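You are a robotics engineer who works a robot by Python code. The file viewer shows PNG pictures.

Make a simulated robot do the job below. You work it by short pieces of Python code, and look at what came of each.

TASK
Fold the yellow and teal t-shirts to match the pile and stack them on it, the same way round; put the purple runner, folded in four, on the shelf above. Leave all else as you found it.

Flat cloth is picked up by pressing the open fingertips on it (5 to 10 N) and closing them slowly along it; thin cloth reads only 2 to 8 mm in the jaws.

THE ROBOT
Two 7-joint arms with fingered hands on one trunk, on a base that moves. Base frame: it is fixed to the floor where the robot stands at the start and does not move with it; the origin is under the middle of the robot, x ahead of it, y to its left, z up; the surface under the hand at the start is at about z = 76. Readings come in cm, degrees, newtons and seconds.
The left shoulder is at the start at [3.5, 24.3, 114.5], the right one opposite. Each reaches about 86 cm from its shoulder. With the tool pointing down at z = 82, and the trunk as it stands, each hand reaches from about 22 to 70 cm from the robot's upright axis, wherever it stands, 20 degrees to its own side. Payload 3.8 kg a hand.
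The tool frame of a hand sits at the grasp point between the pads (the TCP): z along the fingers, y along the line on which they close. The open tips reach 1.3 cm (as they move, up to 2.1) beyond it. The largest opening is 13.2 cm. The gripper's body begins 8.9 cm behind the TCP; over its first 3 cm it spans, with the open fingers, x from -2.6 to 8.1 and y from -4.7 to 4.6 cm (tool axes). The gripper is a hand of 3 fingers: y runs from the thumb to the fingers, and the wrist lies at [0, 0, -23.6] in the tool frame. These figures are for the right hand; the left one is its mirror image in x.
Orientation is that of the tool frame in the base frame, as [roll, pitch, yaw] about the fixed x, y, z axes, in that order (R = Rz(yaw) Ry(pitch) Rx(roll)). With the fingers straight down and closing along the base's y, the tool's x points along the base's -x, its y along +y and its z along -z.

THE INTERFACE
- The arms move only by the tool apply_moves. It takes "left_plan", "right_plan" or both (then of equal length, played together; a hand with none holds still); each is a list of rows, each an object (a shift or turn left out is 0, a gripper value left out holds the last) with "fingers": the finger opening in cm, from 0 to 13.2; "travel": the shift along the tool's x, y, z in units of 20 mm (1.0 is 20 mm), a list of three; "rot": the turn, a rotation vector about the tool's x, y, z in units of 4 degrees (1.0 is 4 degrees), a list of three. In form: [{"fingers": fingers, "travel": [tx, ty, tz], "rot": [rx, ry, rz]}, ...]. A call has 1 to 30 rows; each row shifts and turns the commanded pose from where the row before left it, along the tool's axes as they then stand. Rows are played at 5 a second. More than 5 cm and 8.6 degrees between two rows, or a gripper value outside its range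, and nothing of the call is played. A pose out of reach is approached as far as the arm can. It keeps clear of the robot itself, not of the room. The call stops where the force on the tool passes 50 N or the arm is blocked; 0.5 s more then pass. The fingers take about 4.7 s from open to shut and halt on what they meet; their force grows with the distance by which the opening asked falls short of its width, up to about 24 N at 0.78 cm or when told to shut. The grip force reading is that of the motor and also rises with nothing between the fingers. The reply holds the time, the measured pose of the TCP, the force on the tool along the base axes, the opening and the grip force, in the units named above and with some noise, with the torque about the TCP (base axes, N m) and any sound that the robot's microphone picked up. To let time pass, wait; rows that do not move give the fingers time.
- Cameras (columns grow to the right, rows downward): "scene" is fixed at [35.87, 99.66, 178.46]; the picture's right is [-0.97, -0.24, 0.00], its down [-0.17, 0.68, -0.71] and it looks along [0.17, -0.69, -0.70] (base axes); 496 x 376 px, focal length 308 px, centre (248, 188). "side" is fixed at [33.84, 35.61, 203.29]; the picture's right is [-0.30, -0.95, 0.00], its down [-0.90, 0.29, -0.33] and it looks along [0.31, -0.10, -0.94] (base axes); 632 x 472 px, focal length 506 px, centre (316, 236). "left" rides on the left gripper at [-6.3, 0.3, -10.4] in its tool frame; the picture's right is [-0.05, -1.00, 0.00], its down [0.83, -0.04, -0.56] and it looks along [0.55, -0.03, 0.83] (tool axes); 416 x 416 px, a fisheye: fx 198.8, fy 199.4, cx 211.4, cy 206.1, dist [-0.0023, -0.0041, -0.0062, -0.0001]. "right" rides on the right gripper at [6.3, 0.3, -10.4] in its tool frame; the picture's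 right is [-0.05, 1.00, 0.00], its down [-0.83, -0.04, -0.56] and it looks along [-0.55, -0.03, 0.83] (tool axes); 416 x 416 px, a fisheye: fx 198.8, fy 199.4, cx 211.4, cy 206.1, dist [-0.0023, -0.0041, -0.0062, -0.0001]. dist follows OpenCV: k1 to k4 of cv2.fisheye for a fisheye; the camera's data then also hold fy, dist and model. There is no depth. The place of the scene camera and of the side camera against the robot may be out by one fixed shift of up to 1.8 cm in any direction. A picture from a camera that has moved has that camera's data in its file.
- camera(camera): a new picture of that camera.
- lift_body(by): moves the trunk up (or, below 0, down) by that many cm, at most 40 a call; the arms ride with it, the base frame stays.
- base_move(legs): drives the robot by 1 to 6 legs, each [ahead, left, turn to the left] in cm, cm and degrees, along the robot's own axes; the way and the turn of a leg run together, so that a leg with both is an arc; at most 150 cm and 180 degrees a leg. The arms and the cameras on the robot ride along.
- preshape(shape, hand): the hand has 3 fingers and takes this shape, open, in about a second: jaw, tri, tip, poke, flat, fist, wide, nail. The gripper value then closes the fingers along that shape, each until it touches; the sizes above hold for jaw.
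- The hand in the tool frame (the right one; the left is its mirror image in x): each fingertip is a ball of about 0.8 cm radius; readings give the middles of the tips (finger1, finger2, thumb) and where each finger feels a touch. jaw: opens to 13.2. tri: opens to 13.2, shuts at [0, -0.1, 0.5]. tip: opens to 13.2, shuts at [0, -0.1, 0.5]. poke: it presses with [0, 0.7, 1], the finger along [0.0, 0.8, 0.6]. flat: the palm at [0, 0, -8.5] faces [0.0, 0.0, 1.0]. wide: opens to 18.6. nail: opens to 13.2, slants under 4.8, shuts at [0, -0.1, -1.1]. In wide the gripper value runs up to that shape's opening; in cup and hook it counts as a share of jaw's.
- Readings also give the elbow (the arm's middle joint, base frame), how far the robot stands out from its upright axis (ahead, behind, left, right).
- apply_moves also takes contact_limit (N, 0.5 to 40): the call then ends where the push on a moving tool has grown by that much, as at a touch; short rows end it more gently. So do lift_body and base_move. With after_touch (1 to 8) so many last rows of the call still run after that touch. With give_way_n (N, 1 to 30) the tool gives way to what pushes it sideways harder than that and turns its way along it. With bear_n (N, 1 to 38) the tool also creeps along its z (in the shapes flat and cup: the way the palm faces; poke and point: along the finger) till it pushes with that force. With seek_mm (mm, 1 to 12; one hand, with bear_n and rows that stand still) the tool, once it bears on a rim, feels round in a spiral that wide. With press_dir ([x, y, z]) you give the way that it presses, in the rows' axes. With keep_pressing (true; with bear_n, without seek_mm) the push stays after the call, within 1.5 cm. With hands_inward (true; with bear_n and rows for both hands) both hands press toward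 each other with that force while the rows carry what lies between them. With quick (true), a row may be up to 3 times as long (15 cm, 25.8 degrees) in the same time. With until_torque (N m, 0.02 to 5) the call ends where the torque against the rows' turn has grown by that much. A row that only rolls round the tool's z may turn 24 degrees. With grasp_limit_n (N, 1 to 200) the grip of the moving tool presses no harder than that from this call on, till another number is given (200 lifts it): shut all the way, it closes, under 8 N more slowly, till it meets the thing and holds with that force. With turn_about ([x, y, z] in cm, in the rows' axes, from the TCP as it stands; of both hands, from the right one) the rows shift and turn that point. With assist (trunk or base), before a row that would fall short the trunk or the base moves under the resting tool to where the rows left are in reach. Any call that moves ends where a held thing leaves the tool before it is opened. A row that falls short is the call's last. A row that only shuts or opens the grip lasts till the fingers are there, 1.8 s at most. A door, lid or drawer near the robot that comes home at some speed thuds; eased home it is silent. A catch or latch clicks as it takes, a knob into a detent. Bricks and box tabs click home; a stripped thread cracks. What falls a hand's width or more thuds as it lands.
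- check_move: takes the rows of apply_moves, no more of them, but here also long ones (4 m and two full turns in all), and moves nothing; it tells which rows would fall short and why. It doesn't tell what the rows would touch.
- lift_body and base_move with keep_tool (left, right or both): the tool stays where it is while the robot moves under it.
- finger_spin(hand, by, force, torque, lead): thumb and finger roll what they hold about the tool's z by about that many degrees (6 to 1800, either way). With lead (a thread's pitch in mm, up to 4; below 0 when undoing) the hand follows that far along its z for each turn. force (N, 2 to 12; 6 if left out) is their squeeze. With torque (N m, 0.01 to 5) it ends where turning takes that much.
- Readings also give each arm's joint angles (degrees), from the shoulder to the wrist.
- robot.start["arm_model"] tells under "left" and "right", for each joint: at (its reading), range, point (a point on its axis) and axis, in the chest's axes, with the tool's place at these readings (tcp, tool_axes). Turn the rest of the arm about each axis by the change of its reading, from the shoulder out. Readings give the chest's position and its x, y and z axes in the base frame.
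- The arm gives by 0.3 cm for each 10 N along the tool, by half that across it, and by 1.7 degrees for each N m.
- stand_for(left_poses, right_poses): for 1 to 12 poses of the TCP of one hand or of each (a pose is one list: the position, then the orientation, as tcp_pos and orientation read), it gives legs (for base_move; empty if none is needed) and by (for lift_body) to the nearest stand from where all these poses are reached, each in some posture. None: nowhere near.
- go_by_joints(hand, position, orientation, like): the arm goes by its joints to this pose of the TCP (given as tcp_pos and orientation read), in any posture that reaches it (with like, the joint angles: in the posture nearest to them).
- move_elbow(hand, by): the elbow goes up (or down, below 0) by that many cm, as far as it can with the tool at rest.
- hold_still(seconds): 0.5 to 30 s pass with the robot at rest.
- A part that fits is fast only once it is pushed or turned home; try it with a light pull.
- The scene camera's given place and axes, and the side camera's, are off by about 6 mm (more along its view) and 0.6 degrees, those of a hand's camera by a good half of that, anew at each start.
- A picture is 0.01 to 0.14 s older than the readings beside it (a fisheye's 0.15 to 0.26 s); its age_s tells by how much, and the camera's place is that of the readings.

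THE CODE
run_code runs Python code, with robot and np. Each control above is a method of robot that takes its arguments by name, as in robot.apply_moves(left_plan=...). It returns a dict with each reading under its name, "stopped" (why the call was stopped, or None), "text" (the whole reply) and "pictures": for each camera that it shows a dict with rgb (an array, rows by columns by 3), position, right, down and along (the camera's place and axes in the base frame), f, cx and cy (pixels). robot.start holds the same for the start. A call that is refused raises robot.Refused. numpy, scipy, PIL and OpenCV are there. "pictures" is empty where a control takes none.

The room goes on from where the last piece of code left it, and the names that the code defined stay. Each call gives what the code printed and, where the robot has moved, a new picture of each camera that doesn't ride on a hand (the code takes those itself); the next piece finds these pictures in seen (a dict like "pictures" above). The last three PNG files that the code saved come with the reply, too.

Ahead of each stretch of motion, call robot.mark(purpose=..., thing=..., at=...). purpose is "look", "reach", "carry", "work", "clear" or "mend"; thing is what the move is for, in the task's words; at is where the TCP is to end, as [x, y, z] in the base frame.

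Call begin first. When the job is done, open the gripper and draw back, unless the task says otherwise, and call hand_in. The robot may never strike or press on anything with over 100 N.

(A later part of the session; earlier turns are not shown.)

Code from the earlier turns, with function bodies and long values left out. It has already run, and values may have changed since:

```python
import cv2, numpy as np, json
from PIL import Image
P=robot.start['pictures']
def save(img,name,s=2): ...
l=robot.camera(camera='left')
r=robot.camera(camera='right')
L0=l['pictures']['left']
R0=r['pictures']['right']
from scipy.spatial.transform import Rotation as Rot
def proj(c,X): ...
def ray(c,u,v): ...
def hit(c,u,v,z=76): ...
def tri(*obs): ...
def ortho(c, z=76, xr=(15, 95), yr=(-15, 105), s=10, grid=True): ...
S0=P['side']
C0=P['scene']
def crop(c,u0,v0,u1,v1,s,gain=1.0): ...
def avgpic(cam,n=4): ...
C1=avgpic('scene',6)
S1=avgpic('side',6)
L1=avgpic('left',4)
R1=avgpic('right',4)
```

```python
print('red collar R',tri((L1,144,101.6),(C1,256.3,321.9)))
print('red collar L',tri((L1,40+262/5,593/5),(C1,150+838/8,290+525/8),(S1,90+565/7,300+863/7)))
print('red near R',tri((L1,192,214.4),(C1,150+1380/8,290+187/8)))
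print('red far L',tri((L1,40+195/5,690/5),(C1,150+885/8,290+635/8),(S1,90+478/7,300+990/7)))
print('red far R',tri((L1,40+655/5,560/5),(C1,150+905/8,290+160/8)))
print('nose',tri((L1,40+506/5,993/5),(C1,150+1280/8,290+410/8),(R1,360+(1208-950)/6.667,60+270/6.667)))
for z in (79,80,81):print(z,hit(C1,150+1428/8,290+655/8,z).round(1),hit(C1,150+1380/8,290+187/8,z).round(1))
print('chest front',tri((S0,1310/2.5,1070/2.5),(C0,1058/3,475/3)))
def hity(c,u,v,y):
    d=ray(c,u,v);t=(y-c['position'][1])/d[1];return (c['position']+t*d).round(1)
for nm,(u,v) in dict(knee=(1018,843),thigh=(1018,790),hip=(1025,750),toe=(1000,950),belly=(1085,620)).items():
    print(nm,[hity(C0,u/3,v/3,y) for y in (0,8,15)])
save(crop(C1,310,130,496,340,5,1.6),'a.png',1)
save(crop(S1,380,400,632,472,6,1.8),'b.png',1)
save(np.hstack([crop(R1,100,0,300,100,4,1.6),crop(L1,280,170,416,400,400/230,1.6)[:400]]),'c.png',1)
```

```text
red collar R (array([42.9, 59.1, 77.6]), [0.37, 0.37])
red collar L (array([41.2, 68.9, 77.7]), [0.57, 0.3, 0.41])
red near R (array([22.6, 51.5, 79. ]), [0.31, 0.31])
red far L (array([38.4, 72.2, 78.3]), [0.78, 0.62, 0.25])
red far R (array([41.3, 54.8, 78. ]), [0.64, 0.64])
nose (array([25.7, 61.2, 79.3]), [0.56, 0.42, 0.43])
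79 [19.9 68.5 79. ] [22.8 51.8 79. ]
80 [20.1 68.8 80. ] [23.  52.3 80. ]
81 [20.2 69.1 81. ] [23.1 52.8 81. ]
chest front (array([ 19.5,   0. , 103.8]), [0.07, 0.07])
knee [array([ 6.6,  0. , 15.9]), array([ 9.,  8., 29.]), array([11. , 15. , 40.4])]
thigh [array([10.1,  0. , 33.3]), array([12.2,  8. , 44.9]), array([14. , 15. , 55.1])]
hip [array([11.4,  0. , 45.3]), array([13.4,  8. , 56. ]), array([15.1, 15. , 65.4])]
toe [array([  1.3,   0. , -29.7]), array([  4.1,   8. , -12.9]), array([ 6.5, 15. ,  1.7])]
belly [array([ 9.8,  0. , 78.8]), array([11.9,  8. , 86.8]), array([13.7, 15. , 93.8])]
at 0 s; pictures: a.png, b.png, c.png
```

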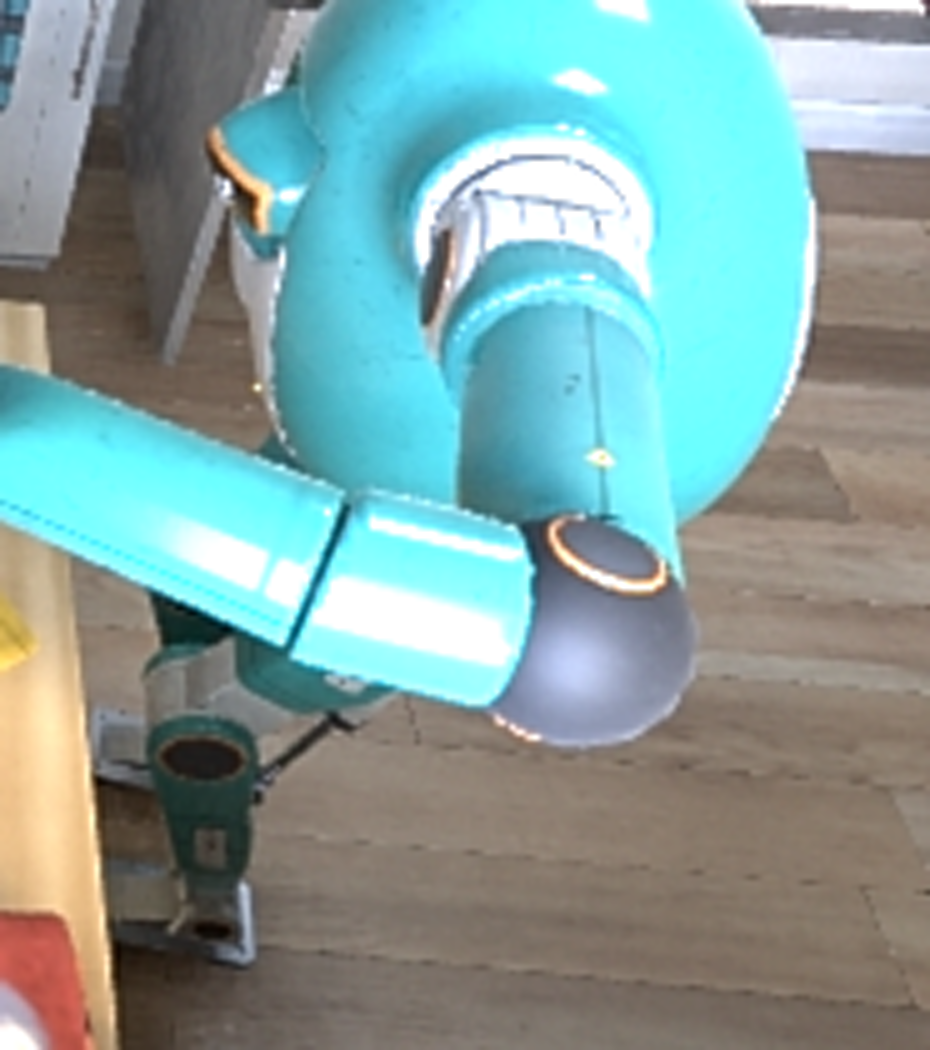

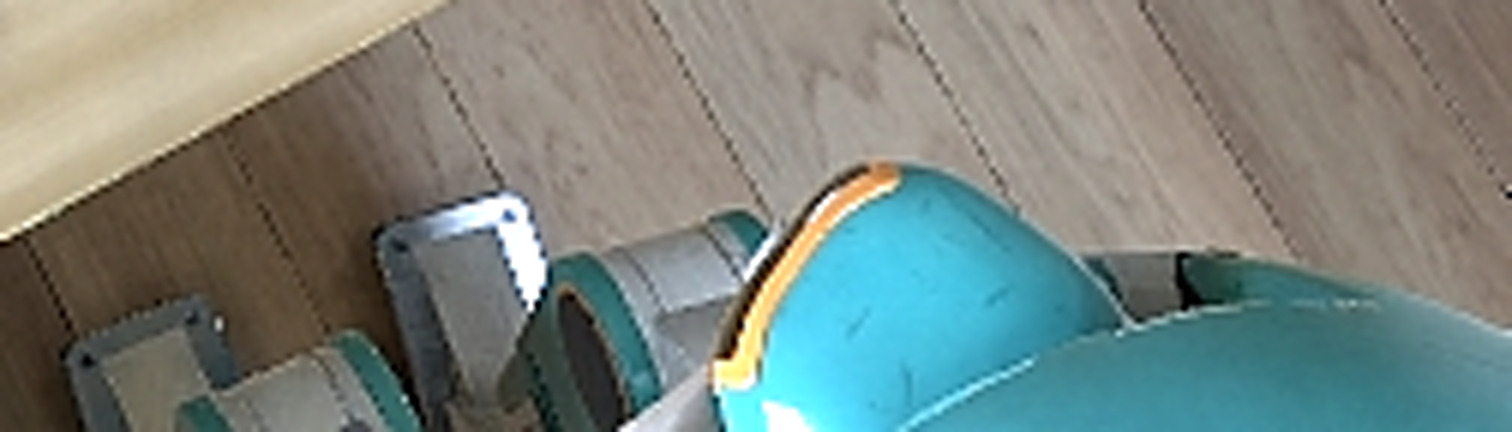

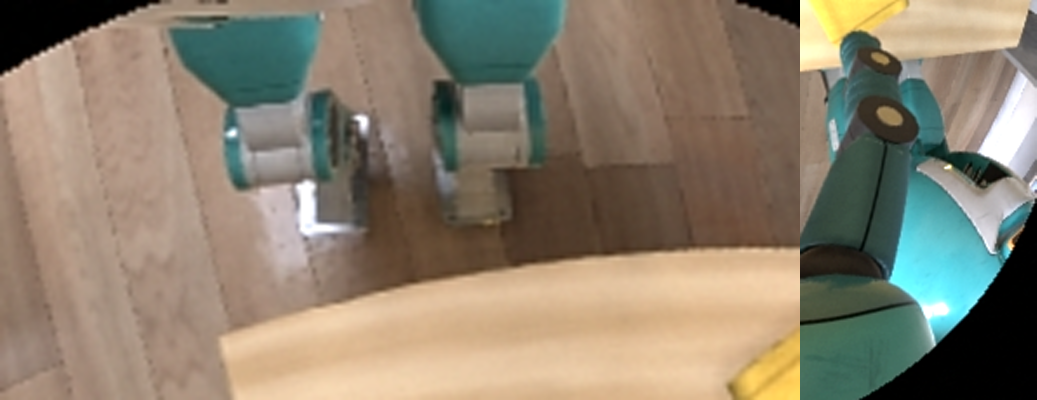

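```python
TH=np.radians(8.4);O=np.array([28.4,-9.4,0]);U=np.array([np.cos(TH),np.sin(TH),0]);V=np.array([-np.sin(TH),np.cos(TH),0]);Z=np.array([0,0,1.])
def W(u,v,z): return O+u*U+v*V+z*Z
def T(p):
    p=np.asarray(p,float)
    if len(p)==2:p=np.append(p,0)
    d=p-O;return np.array([d@U,d@V,d[2]])
def Rm(rpy): return Rot.from_euler('xyz',rpy,degrees=True).as_matrix()
def rpy(R): return Rot.from_matrix(R).as_euler('xyz',degrees=True)
def ori(ang,lu=0,lv=0):
    # tool down; tool y at angle ang (deg) from table U, ccw; wrist leaning lu deg toward +U, lv deg toward +V
    a=np.radians(ang);y=np.cos(a)*U+np.sin(a)*V;z=-Z;R=np.stack([np.cross(y,z),y,z],1)
    return Rot.from_rotvec(np.radians(lu)*V-np.radians(lv)*U).as_matrix()@R
def orthoT(c,z=75.7,ur=(-5,65),vr=(-8,90),s=14,grid=True,gain=1.25):
    us=np.arange(ur[1],ur[0],-1/s);vs=np.arange(vr[1],vr[0],-1/s)
    Vv,Uu=np.meshgrid(vs,us);Wd=O+Uu[...,None]*U+Vv[...,None]*V+z*Z
    uv=proj(c,Wd).astype(np.float32)
    src=np.clip(c['rgb'].astype(np.float32)*gain,0,255).astype(np.uint8)
    im=cv2.remap(src,uv[...,0],uv[...,1],cv2.INTER_CUBIC)
    if grid:
        ov=im.copy()
        for x in range(int(np.ceil(ur[0]/5)*5),int(ur[1])+1,5):
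            r=int(round((ur[1]-x)*s));cv2.line(ov,(0,r),(im.shape[1],r),(255,255,255) if x%10==0 else (60,60,60),1)
        for y in range(int(np.ceil(vr[0]/5)*5),int(vr[1])+1,5):
            q=int(round((vr[1]-y)*s));cv2.line(ov,(q,0),(q,im.shape[0]),(255,255,255) if y%10==0 else (60,60,60),1)
        im=cv2.addWeighted(ov,0.25,im,0.75,0)
        for x in range(int(np.ceil(ur[0]/5)*5),int(ur[1])+1,5):
            cv2.putText(im,str(x),(2,int((ur[1]-x)*s)+4),0,0.45,(255,255,255),1)
        for y in range(int(np.ceil(vr[0]/5)*5),int(vr[1])+1,5):
            cv2.putText(im,str(y),(int((vr[1]-y)*s)-8,14),0,0.45,(255,255,255),1)
    return im
AM=robot.start['arm_model']
ST=dict(robot.start)
def upd(r):
    for k,v in r.items():
        if k not in('pictures',): ST[k]=v
    return r
def fk(h,q,chest=None):
    m=AM[h];R=np.eye(3);t=np.zeros(3);pts=[]
    for i in range(7):
        p=np.array(m['point'][i]);a=np.array(m['axis'][i]);a=a/np.linalg.norm(a)
        pts.append(R@p+t)
        Ri=Rot.from_rotvec(a*np.radians(q[i]-m['at'][i])).as_matrix()
        t=R@(p-Ri@p)+t;R=R@Ri
    tcp=R@np.array(m['tcp'])+t;Rt=R@np.array(m['tool_axes']).T
    cp,ca=chest if chest is not None else (np.array(ST['chest position']),np.array(ST['chest axes']).T)
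    return cp+ca@tcp,ca@Rt,np.array([cp+ca@p for p in pts])
for h in('left','right'):
    p,R,pts=fk(h,ST[h+'_joint angles']);print(p.round(2),rpy(R).round(1),pts.round(1).tolist())
def pose(u,v,z,R): return [float(x) for x in list(W(u,v,z))+list(rpy(R))]
for lp,rp in [([pose(50.7,34,76.5,ori(180)),pose(6,34,76.5,ori(180))],[pose(43.5,6,76.5,ori(180)),pose(13,6,76.5,ori(180))]),
              ([pose(50.7,34,76.5,ori(180))],[pose(43.5,6,76.5,ori(180))])]:
    r=robot.stand_for(left_poses=lp,right_poses=rp);print(r['text'])
save(orthoT(S1,ur=(-3,62),vr=(-3,60),s=18),'a.png',1)
print(T([0,0]),T([57.7,38.1,113]),T([51.8,78,113]),T([84.2,41.9,112.4]))
for p in [(19.9,68.5),(22.8,51.8),(38.4,72.2),(41.3,54.8),(42.9,59.1),(41.2,68.9)]:print(T(p).round(1))
```

```text
[38.11 48.23 98.53] [179.9  -0.2 179.4] [[3.0, 17.4, 114.6], [3.5, 24.3, 114.5], [4.3, 33.6, 116.9], [9.1, 55.1, 122.6], [19.0, 54.7, 123.0], [38.2, 48.2, 122.2], [38.2, 48.2, 116.7]]
[ 37.13   3.79 114.08] [ 179.6    0.4 -179.9] [[3.0, -17.4, 114.6], [5.4, -23.3, 117.2], [13.9, -24.9, 121.5], [34.1, -25.6, 132.0], [36.8, -16.4, 134.8], [37.0, 3.6, 137.7], [37.0, 3.7, 132.2]]
legs: None
by: None
legs: [[15.0, 22.5, 0.0]]
by: -10.0
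[-26.72215379  13.44791794   0.        ] [ 35.92462321  42.71020308 113.        ] [ 35.91662929  83.04405903 113.        ] [ 62.69545554  42.59823769 112.4       ]
[ 3.  78.3  0. ]
[ 3.4 61.4  0. ]
[21.8 79.3  0. ]
[22.1 61.6  0. ]
[24.4 65.6  0. ]
[24.1 75.6  0. ]
at 0 s; pictures: scene, side, a.png
```

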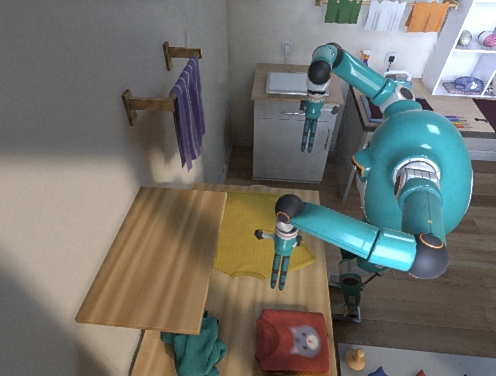

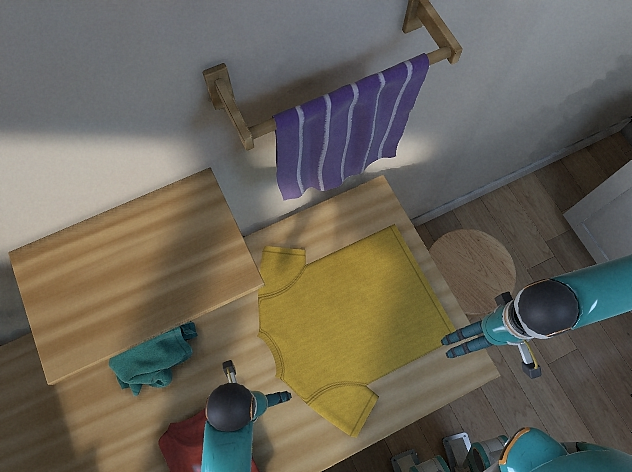

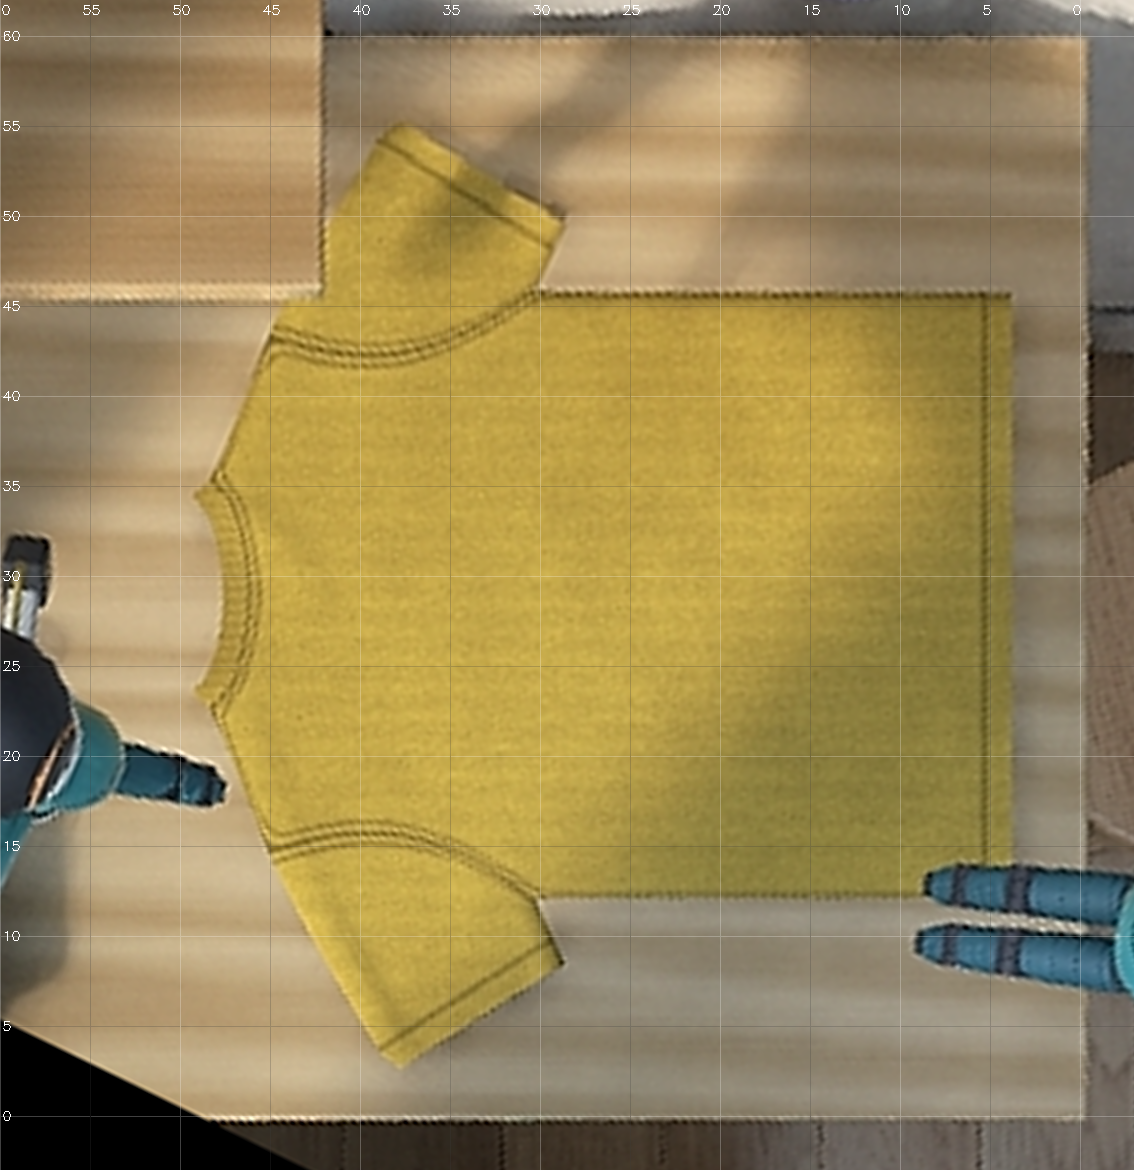

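```python
from scipy.interpolate import PchipInterpolator, CubicSpline
from scipy.spatial.transform import Slerp
def cur(h): return np.array(ST[h+'_tcp_pos'],float),Rm(ST[h+'_orientation'])
GC={'left':13.2,'right':13.2}
def torows(h,samples,start=None):
    p,R=start if start is not None else cur(h);out=[]
    for q,Q,g in samples:
        row={'travel':[float(x) for x in R.T@(q-p)/2],'rot':[float(x) for x in np.degrees(Rot.from_matrix(R.T@Q).as_rotvec())/4]}
        if g is not None: row['fingers']=float(g)
        out.append(row);p,R=q,Q
    return out
def path(h,wps,start=None):
    # wps: (pos,R,g); returns function of s in 0..1 and a length in rows at full speed
    p,R=start if start is not None else cur(h)
    ps=[p];Rs=[R];gs=[None]
    for w in wps:
        ps.append(np.array(w[0],float) if w[0] is not None else ps[-1]);Rs.append(w[1] if w[1] is not None else Rs[-1]);gs.append(w[2] if len(w)>2 else None)
    d=[max(np.linalg.norm(ps[i+1]-ps[i])/5,np.degrees(Rot.from_matrix(Rs[i].T@Rs[i+1]).magnitude())/8.6,1e-3) for i in range(len(wps))]
    return ps,Rs,gs,np.array(d)
def plan(left=None,right=None,speed=0.55,n=None,ease=0.5,start=None):
    hs={h:path(h,w,None if start is None else start[h]) for h,w in(('left',left),('right',right)) if w}
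    same=len({len(v[3]) for v in hs.values()})==1
    if same: 
        dm=np.max([v[3] for v in hs.values()],0);ds={h:dm for h in hs}
    else: ds={h:v[3] for h,v in hs.items()}
    L=max(d.sum() for d in ds.values())
    if n is None:n=max(2,int(np.ceil(L/speed)))
    t=np.arange(1,n+1)/n;s=(1-ease)*t+ease*(3*t*t-2*t**3)
    out={}
    for h,(ps,Rs,gs,_) in hs.items():
        k=np.concatenate([[0],np.cumsum(ds[h])]);k/=k[-1]
        f=PchipInterpolator(k,np.array(ps));sl=Slerp(k,Rot.from_matrix(np.array(Rs)))
        sm=[]
        for x in s:
            x=min(x,1.0);i=min(np.searchsorted(k,x-1e-9),len(gs)-1)
            sm.append((f(x),sl(x).as_matrix(),gs[i]))
        out[h]=sm
    return out
def show(r=None):
    for h in('left','right'):
        p,R=cur(h);y=R[:,1];zt=-R[:,2]
        print(h,'uvz',T(p).round(1),'ang %.0f'%np.degrees(np.arctan2(y@V,y@U)),'lean u %.0f v %.0f'%(np.degrees(np.arctan2(zt@U,zt[2])),np.degrees(np.arctan2(zt@V,zt[2]))),'gap',ST[h+'_finger_gap'],'grip',ST[h+'_gripper_force'],'F',ST[h+'_wrist_force'],'elb',T(ST[h+'_elbow']).round(0),'q',np.round(ST[h+'_joint angles']).astype(int).tolist())
    b=ST['robot x, y, heading'];print('t',ST['time_s'],'stopped',ST['stopped'],'base',T(b[:2])[:2].round(1),round(b[2]-8.4,1),'chest',T(ST['chest position']).round(1))
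def run(pl,**kw):
    rows={h+'_plan':torows(h,s) for h,s in pl.items()}
    n=len(next(iter(rows.values())));r=None
    for i in range(0,n,30):
        r=upd(robot.apply_moves(**{k:v[i:i+30] for k,v in rows.items()},**kw))
        if r['stopped']:print('STOP',r['stopped']);break
    return r
def chk(pl,start=None):
    rows={}
    for h,s in pl.items():
        if len(s)>30: s=[s[int(round(i))] for i in np.linspace(0,len(s)-1,30)]
        rows[h+'_plan']=torows(h,s)
    print(robot.check_move(**rows)['text'])
def go(left=None,right=None,speed=0.55,n=None,ease=0.5,**kw):
    return run(plan(left,right,speed,n,ease),**kw)
def mark(purpose,thing,at): robot.mark(purpose=purpose,thing=thing,at=[round(float(x),1) for x in at])
def dirv(a): return np.cos(np.radians(a))*U+np.sin(np.radians(a))*V
G0=2.8
pL=W(2.7,38.5,0)+dirv(-13)*(1.6+(G0+1.6)/2);pR=W(12.1,4.4,0)+dirv(45)*(0.9+(G0+1.6)/2)
print(T(pL),T(pR))
pl=plan([(pL+83*Z,ori(167),G0)],[(pR+83*Z,ori(45),G0)])
print(len(pl['left']));chk(pl)
pl=plan([(pL+83*Z,ori(167),G0),(pL+77*Z,None),(W(20,37.5,88),None),(W(34,37.5,78),None)],[(pR+83*Z,ori(45),G0),(pR+77*Z,None),(W(20,6.5,82),None),(W(26,6.5,78),None)])
chk(pl)
```

```text
[ 6.40260625 37.64518599  0.        ] [14.29203102  6.59203102  0.        ]
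19
every row is in reach
left fingertips at the last pose, as now bent (base frame): [[22.0, 30.6, 82.5], [21.8, 28.2, 82.5], [36.7, 28.2, 82.6]]
right fingertips at the last pose, as now bent (base frame): [[45.0, 5.8, 82.5], [46.9, 4.4, 82.5], [37.1, -6.8, 82.6]]
every row is in reach
left fingertips at the last pose, as now bent (base frame): [[49.3, 34.5, 77.5], [49.1, 32.1, 77.5], [64.0, 32.1, 77.6]]
right fingertips at the last pose, as now bent (base frame): [[56.6, 7.5, 77.5], [58.5, 6.0, 77.5], [48.7, -5.2, 77.6]]
at 0 s; pictures: scene, side
```

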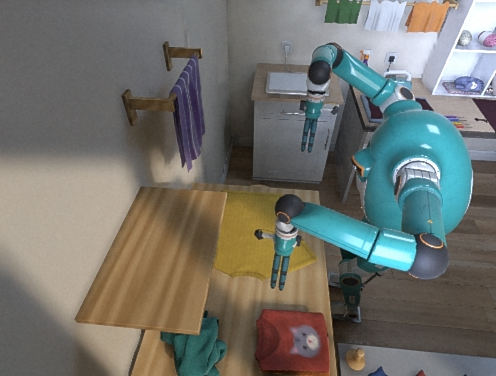

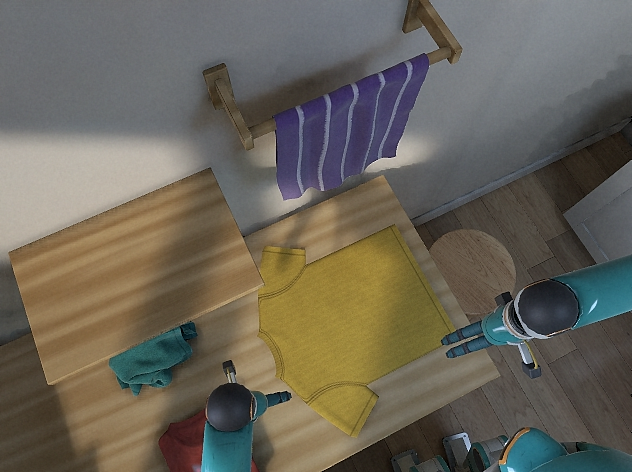

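```python
def pic(cam): return robot.camera(camera=cam)['pictures'][cam]
def tips(h):
    p,R=cur(h);return np.array([p+R@np.array(t) for t in ST[h+'_fingertips']])
def hands(name='h.png',s=2,gain=1.2):
    global HL,HR
    HL=pic('left');HR=pic('right')
    save(np.clip(np.hstack([HL['rgb'],HR['rgb']]).astype(float)*gain,0,255),name,s)
def handT(c,h,z=75.7,r=10,s=36):
    t=T(cur(h)[0]);ur=(t[0]-r,t[0]+r);vr=(t[1]-r,t[1]+r)
    im=orthoT(c,z,ur,vr,s)
    for i,p in enumerate(tips(h)):
        q=T(p);cv2.circle(im,(int((vr[1]-q[1])*s),int((ur[1]-q[0])*s)),int(0.8*s),(255,0,0) if i==2 else (0,0,255),1)
    return im
mark('reach','yellow t-shirt',pL+81*Z)
r=go([(pL+81*Z,ori(167),G0)],[(pR+81*Z,ori(45),G0)],n=20)
show();print(ST['left_fingertips'],ST['right_fingertips'])
hands()
save(np.hstack([handT(HL,'left'),handT(HR,'right')]),'a.png',1)
```

```text
left uvz [ 6.4 37.7 81. ] ang 167 lean u -0 v -0 gap 2.77 grip 0.0 F [-0.1, 0.1, 0.2] elb [ -6.  65. 105.] q [29, 74, -29, 139, -113, 91, 58]
right uvz [14.2  6.5 81. ] ang 45 lean u 0 v 0 gap 2.92 grip 0.1 F [0.0, 0.1, 0.1] elb [  6. -20. 115.] q [101, 35, -93, 100, 86, -70, 34]
t 4.5 stopped None base [-26.8  13.6] -8.4 chest [-25.7  13.3 115.2]
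[[-1.17, 2.15, 0.59], [1.18, 2.24, 0.39], [0.06, -2.31, 0.39]] [[1.24, 2.02, 0.43], [-1.13, 2.13, 0.53], [0.03, -2.35, 0.4]]
at 4 s; pictures: scene, side, h.png, a.png
```

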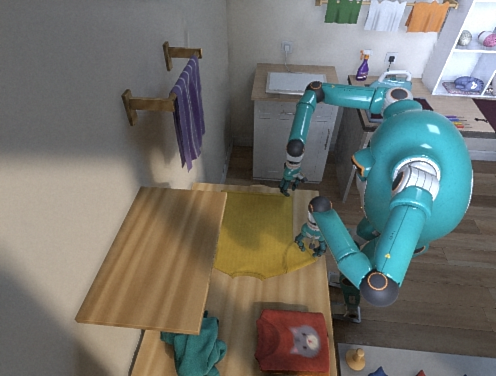

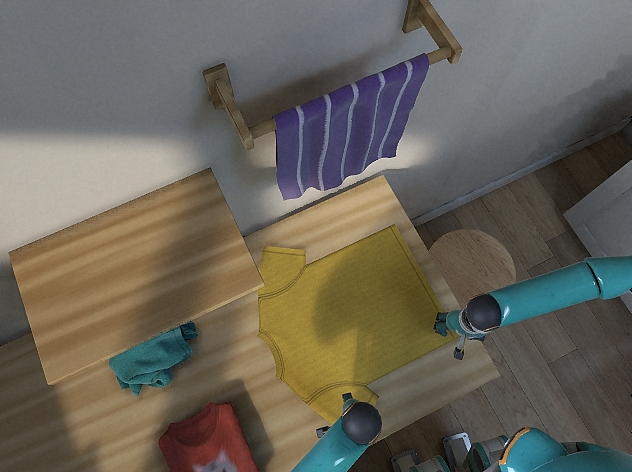

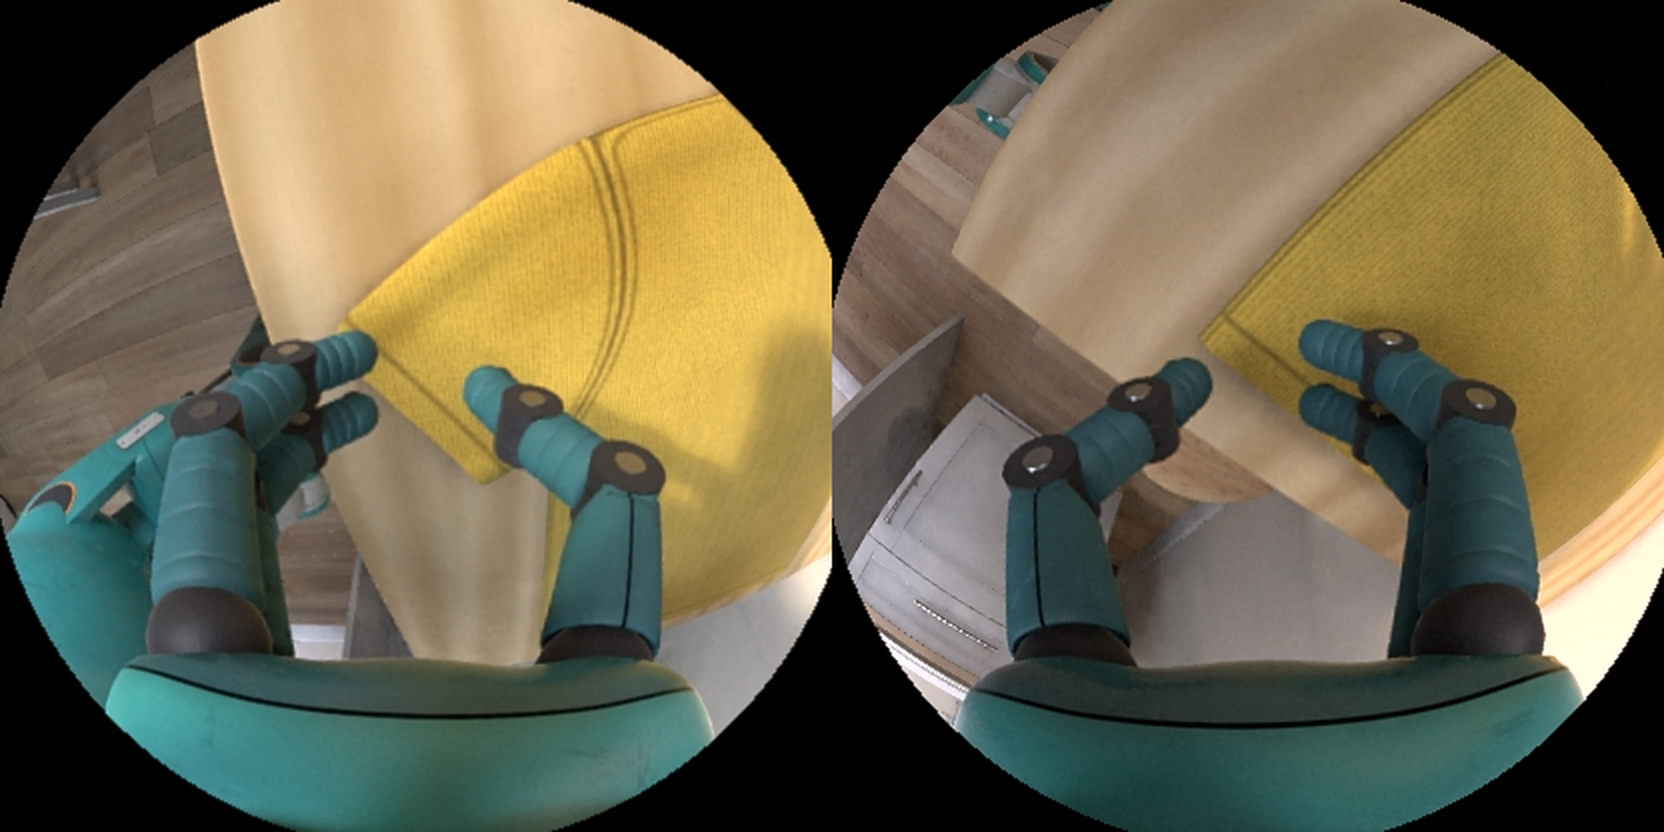

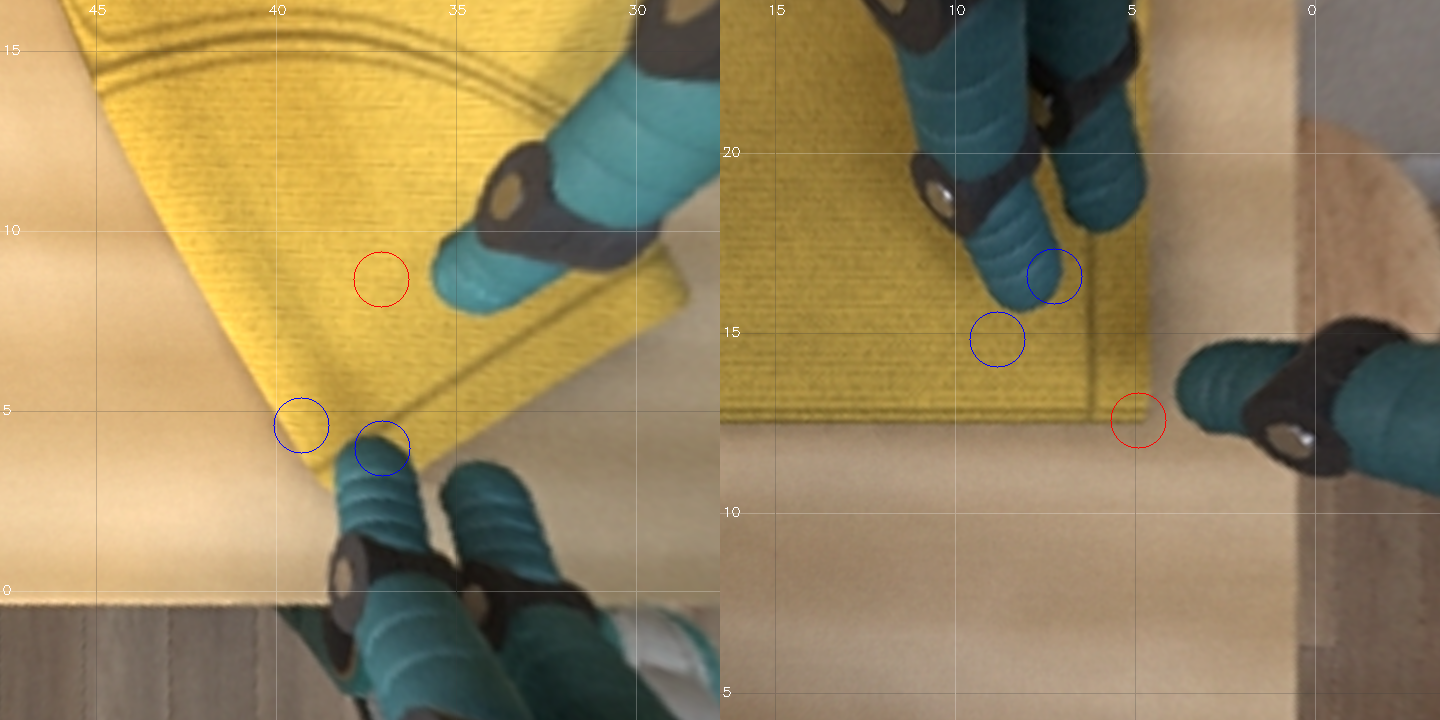

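```python
pL=pL-0.3*U-0.4*V;pR=pR+0.55*U+0.45*V
mark('reach','yellow t-shirt',pL+77*Z)
r=go([(pL+77.9*Z,ori(167),G0)],[(pR+77.9*Z,ori(45),G0)],n=3)
still=lambda n,g=None:[({'fingers':g} if g is not None else {'travel':[0,0,0]}) for i in range(n)]
r=upd(robot.apply_moves(left_plan=still(5),right_plan=still(5),bear_n=7))
print(r['text']);show()
hands()
```

```text
time_s: 7.1
left_tcp_pos: [29.0, 28.31, 77.65]
left_orientation: [-179.8, -0.2, -94.4]
left_wrist_force: [0.3, 0.9, 7.1]
left_mean force: [-0.05, 0.71, 5.62]
left_wrist_torque: [-0.02, 0.07, -0.02]
left_finger_gap: 2.77
left_gripper_force: 0.1
left_shape: jaw
left_fingertips: [[-1.23, 2.07, 0.51], [1.18, 2.24, 0.39], [0.06, -2.31, 0.39]]
left_joint angles: [26.8, 71.2, -32.7, 136.1, -118.8, 88.9, 56.9]
left_elbow: [12.51, 53.31, 103.09]
right_tcp_pos: [42.1, -0.18, 77.78]
right_orientation: [179.4, 0.1, 143.7]
right_wrist_force: [-0.7, -1.1, 9.5]
right_mean force: [-0.3, -0.39, 6.66]
right_wrist_torque: [0.09, -0.13, 0.0]
right_finger_gap: 2.66
right_gripper_force: 0.0
right_shape: jaw
right_fingertips: [[1.24, 2.02, 0.43], [-1.13, 2.13, 0.53], [0.03, -2.35, 0.4]]
right_joint angles: [97.5, 32.0, -94.3, 96.4, 82.6, -67.7, 33.0]
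right_elbow: [37.49, -27.59, 112.81]
left joints allow a turn about the tool's z of: [240.0, -130.0]
right joints allow a turn about the tool's z of: [140.0, -200.0]
trunk travel left (down, up): [-44.7, 3.5]
robot x, y, heading: [-0.09, 0.13, -0.0]
stands out: [47.0, 28.0, 60.0, 34.0]
chest position: [0.95, -0.03, 115.21]
chest axes: [[0.9627, 0.0, -0.2706], [0.0001, 1.0, 0.0003], [0.2706, -0.0003, 0.9627]]
left uvz [ 6.1 37.2 77.6] ang 167 lean u -0 v 0 gap 2.77 grip 0.1 F [0.3, 0.9, 7.1] elb [ -7.  64. 103.] q [27, 71, -33, 136, -119, 89, 57]
right uvz [14.9  7.1 77.8] ang 45 lean u -0 v -0 gap 2.66 grip 0.0 F [-0.7, -1.1, 9.5] elb [  6. -19. 113.] q [98, 32, -94, 96, 83, -68, 33]
t 7.1 stopped None base [-26.8  13.6] -8.4 chest [-25.8  13.3 115.2]
at 7 s; pictures: scene, side, h.png
```

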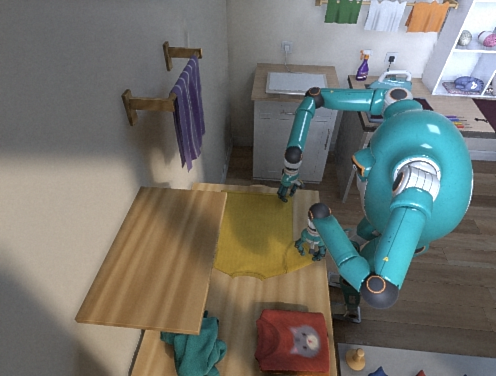

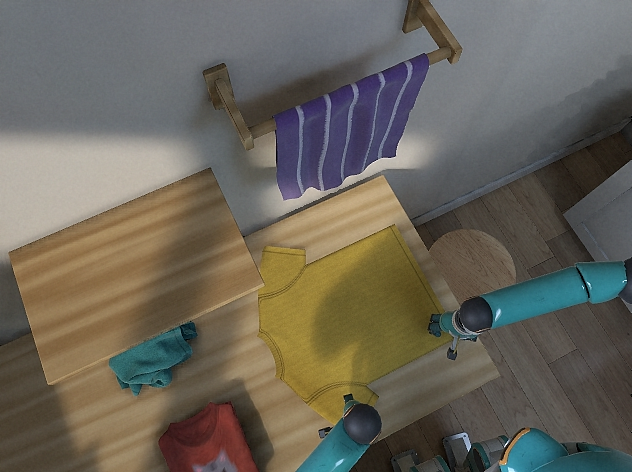

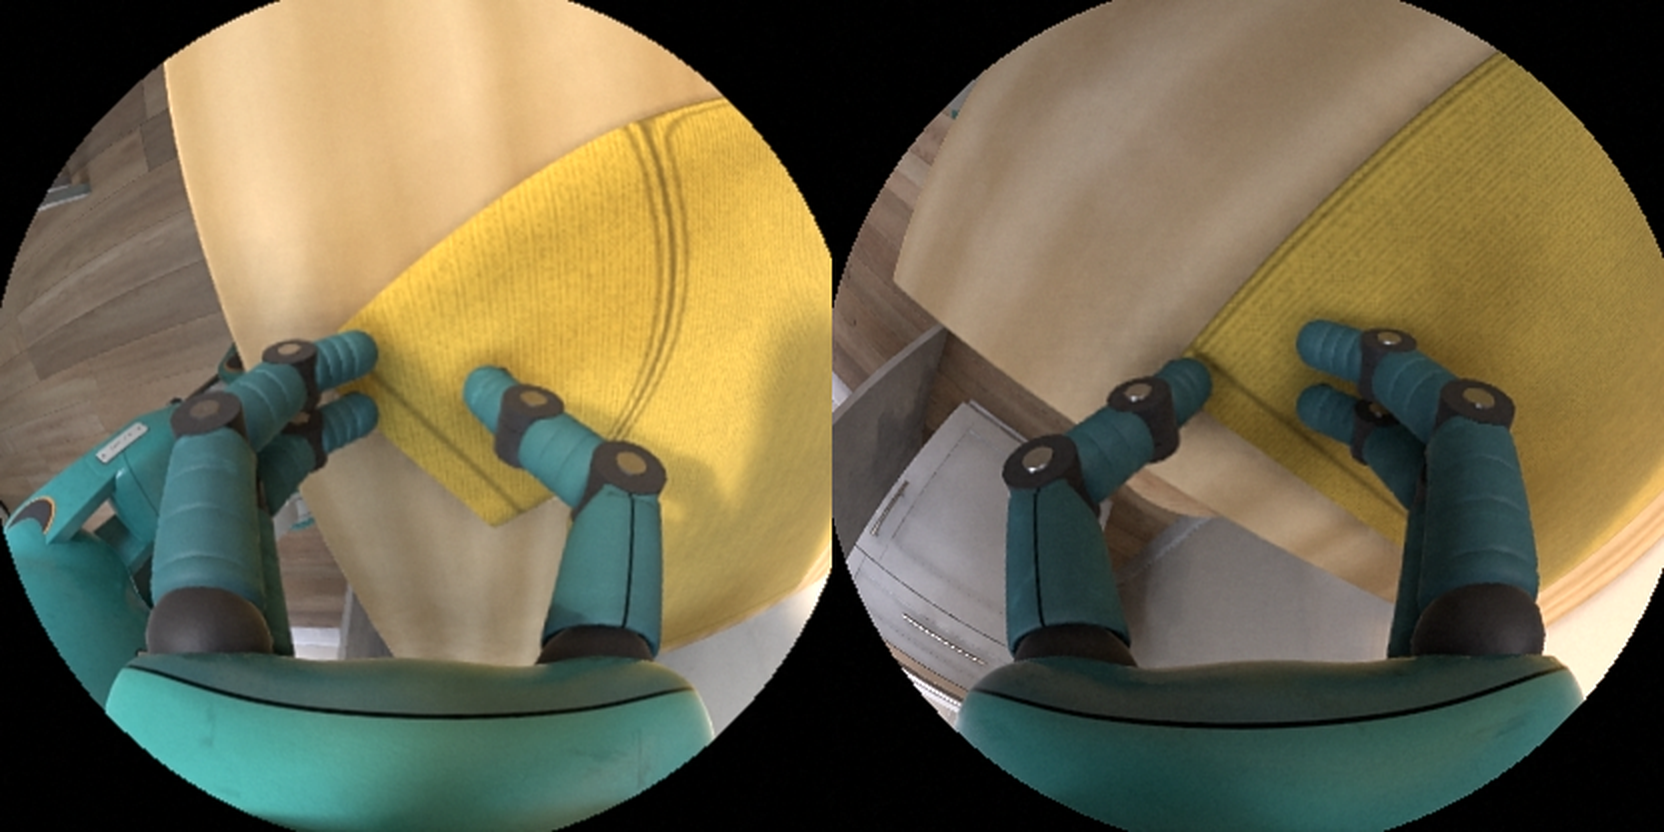

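```python
def closerows(g0,sgn,n=5,tail=2,frac=1.0):
    rows=[]
    for i in range(n):
        rows.append({'fingers':float(max(0,g0*(1-(i+1)/n))),'travel':[0,sgn*frac*(g0-0.3)/2/n/2,0]})
    return rows+[{'fingers':0.0}]*tail
mark('reach','yellow t-shirt',cur('left')[0])
r=upd(robot.apply_moves(left_plan=closerows(G0,-1),right_plan=closerows(G0,1),bear_n=7))
show();print(r['text'][:900])
hands('h.png')
```

```text
left uvz [ 7.2 36.8 77.2] ang 167 lean u -0 v 0 gap 0.29 grip 24.0 F [-2.7, 0.7, 10.3] elb [ -6.  64. 102.] q [28, 70, -34, 134, -119, 89, 56]
right uvz [15.7  8.  77.5] ang 45 lean u -0 v -0 gap 0.86 grip 23.8 F [-0.6, -1.8, 10.4] elb [  7. -18. 112.] q [97, 30, -94, 93, 84, -68, 31]
t 9.0 stopped None base [-26.8  13.6] -8.4 chest [-25.8  13.3 115.2]
time_s: 9.0
left_tcp_pos: [30.15, 28.1, 77.19]
left_orientation: [-179.8, -0.2, -94.4]
left_wrist_force: [-2.7, 0.7, 10.3]
left_mean force: [-2.46, 0.45, 9.59]
left_wrist_torque: [-0.02, 0.01, 0.0]
left_finger_gap: 0.29
left_gripper_force: 24.0
left_shape: jaw
left_fingertips: [[-1.24, 0.16, 0.1], [1.14, 0.24, 0.09], [-0.03, 0.04, -0.13]]
left_joint angles: [28.4, 69.6, -33.6, 133.6, -119.1, 89.2, 55.7]
left_elbow: [13.11, 52.79, 102.5]
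right_tcp_pos: [42.77, 0.8, 77.53]
right_orientation: [179.7, 0.0, 143.7]
right_wrist_force: [-0.6, -1.8, 10.4]
right_mean force: [-0.73, -1.85, 8.87]
right_wrist_torque: [0.04, -0.03, 0.0]
right_finger_gap: 0.86
right_gripper_force: 23.8
right_shape: jaw
right_fingertips: [[1.23, 0.63, 0.27], [-1.2, 0.59, 0.3], [-0.07, -0.54, -0.03]]
right_joint angles: [97.4, 29.8, -93.8, 92.9, 83.5, -68.2, 31.4]
right_elbow: [37.5, -26.4, 112.38]
left joints allow a tu
at 9 s; pictures: scene, side, h.png
```

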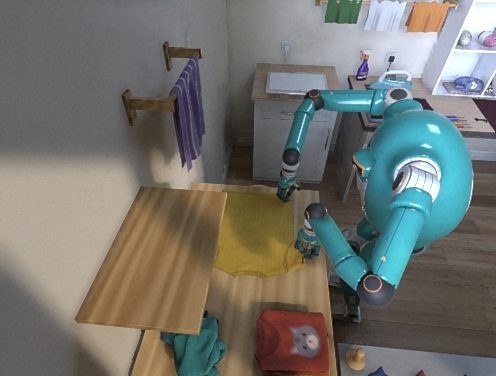

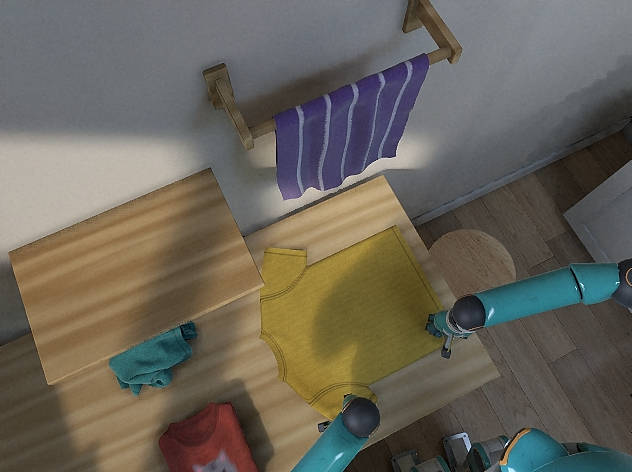

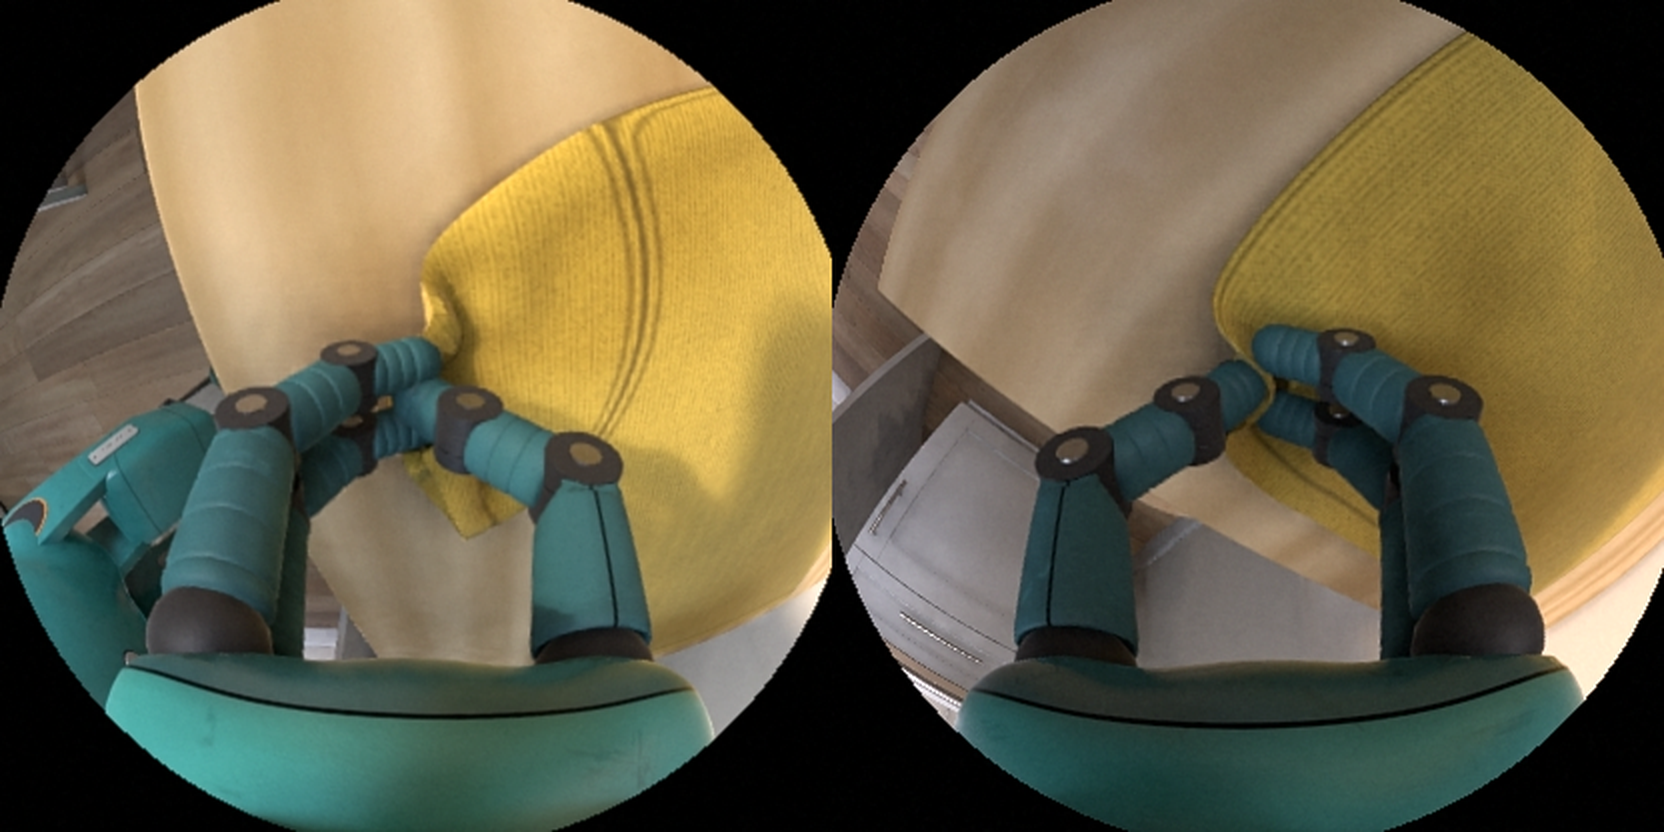

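```python
mark('work','yellow t-shirt',W(34.5,37.3,78.5))
r=go([(W(8.5,37.0,80),None),(W(11.5,37.2,84),None)],[(W(15.7,7.2,79),None),(W(16.5,6.4,80.8),None)],n=6)
show();hands('h.png')
save(orthoT(pic('side'),z=76.3,ur=(-3,62),vr=(-3,60),s=14),'a.png',1)
```

```text
left uvz [11.6 37.3 83.8] ang 167 lean u -0 v 0 gap 0.0 grip 24.0 F [-0.1, 0.0, -0.2] elb [ -3.  63. 106.] q [37, 72, -28, 130, -107, 95, 53]
right uvz [16.6  6.4 80.5] ang 45 lean u -0 v -0 gap 0.83 grip 24.3 F [-0.1, 0.2, 0.0] elb [  6. -20. 114.] q [99, 34, -92, 95, 86, -70, 29]
t 10.8 stopped None base [-26.8  13.6] -8.4 chest [-25.7  13.3 115.2]
at 11 s; pictures: scene, side, h.png, a.png
```

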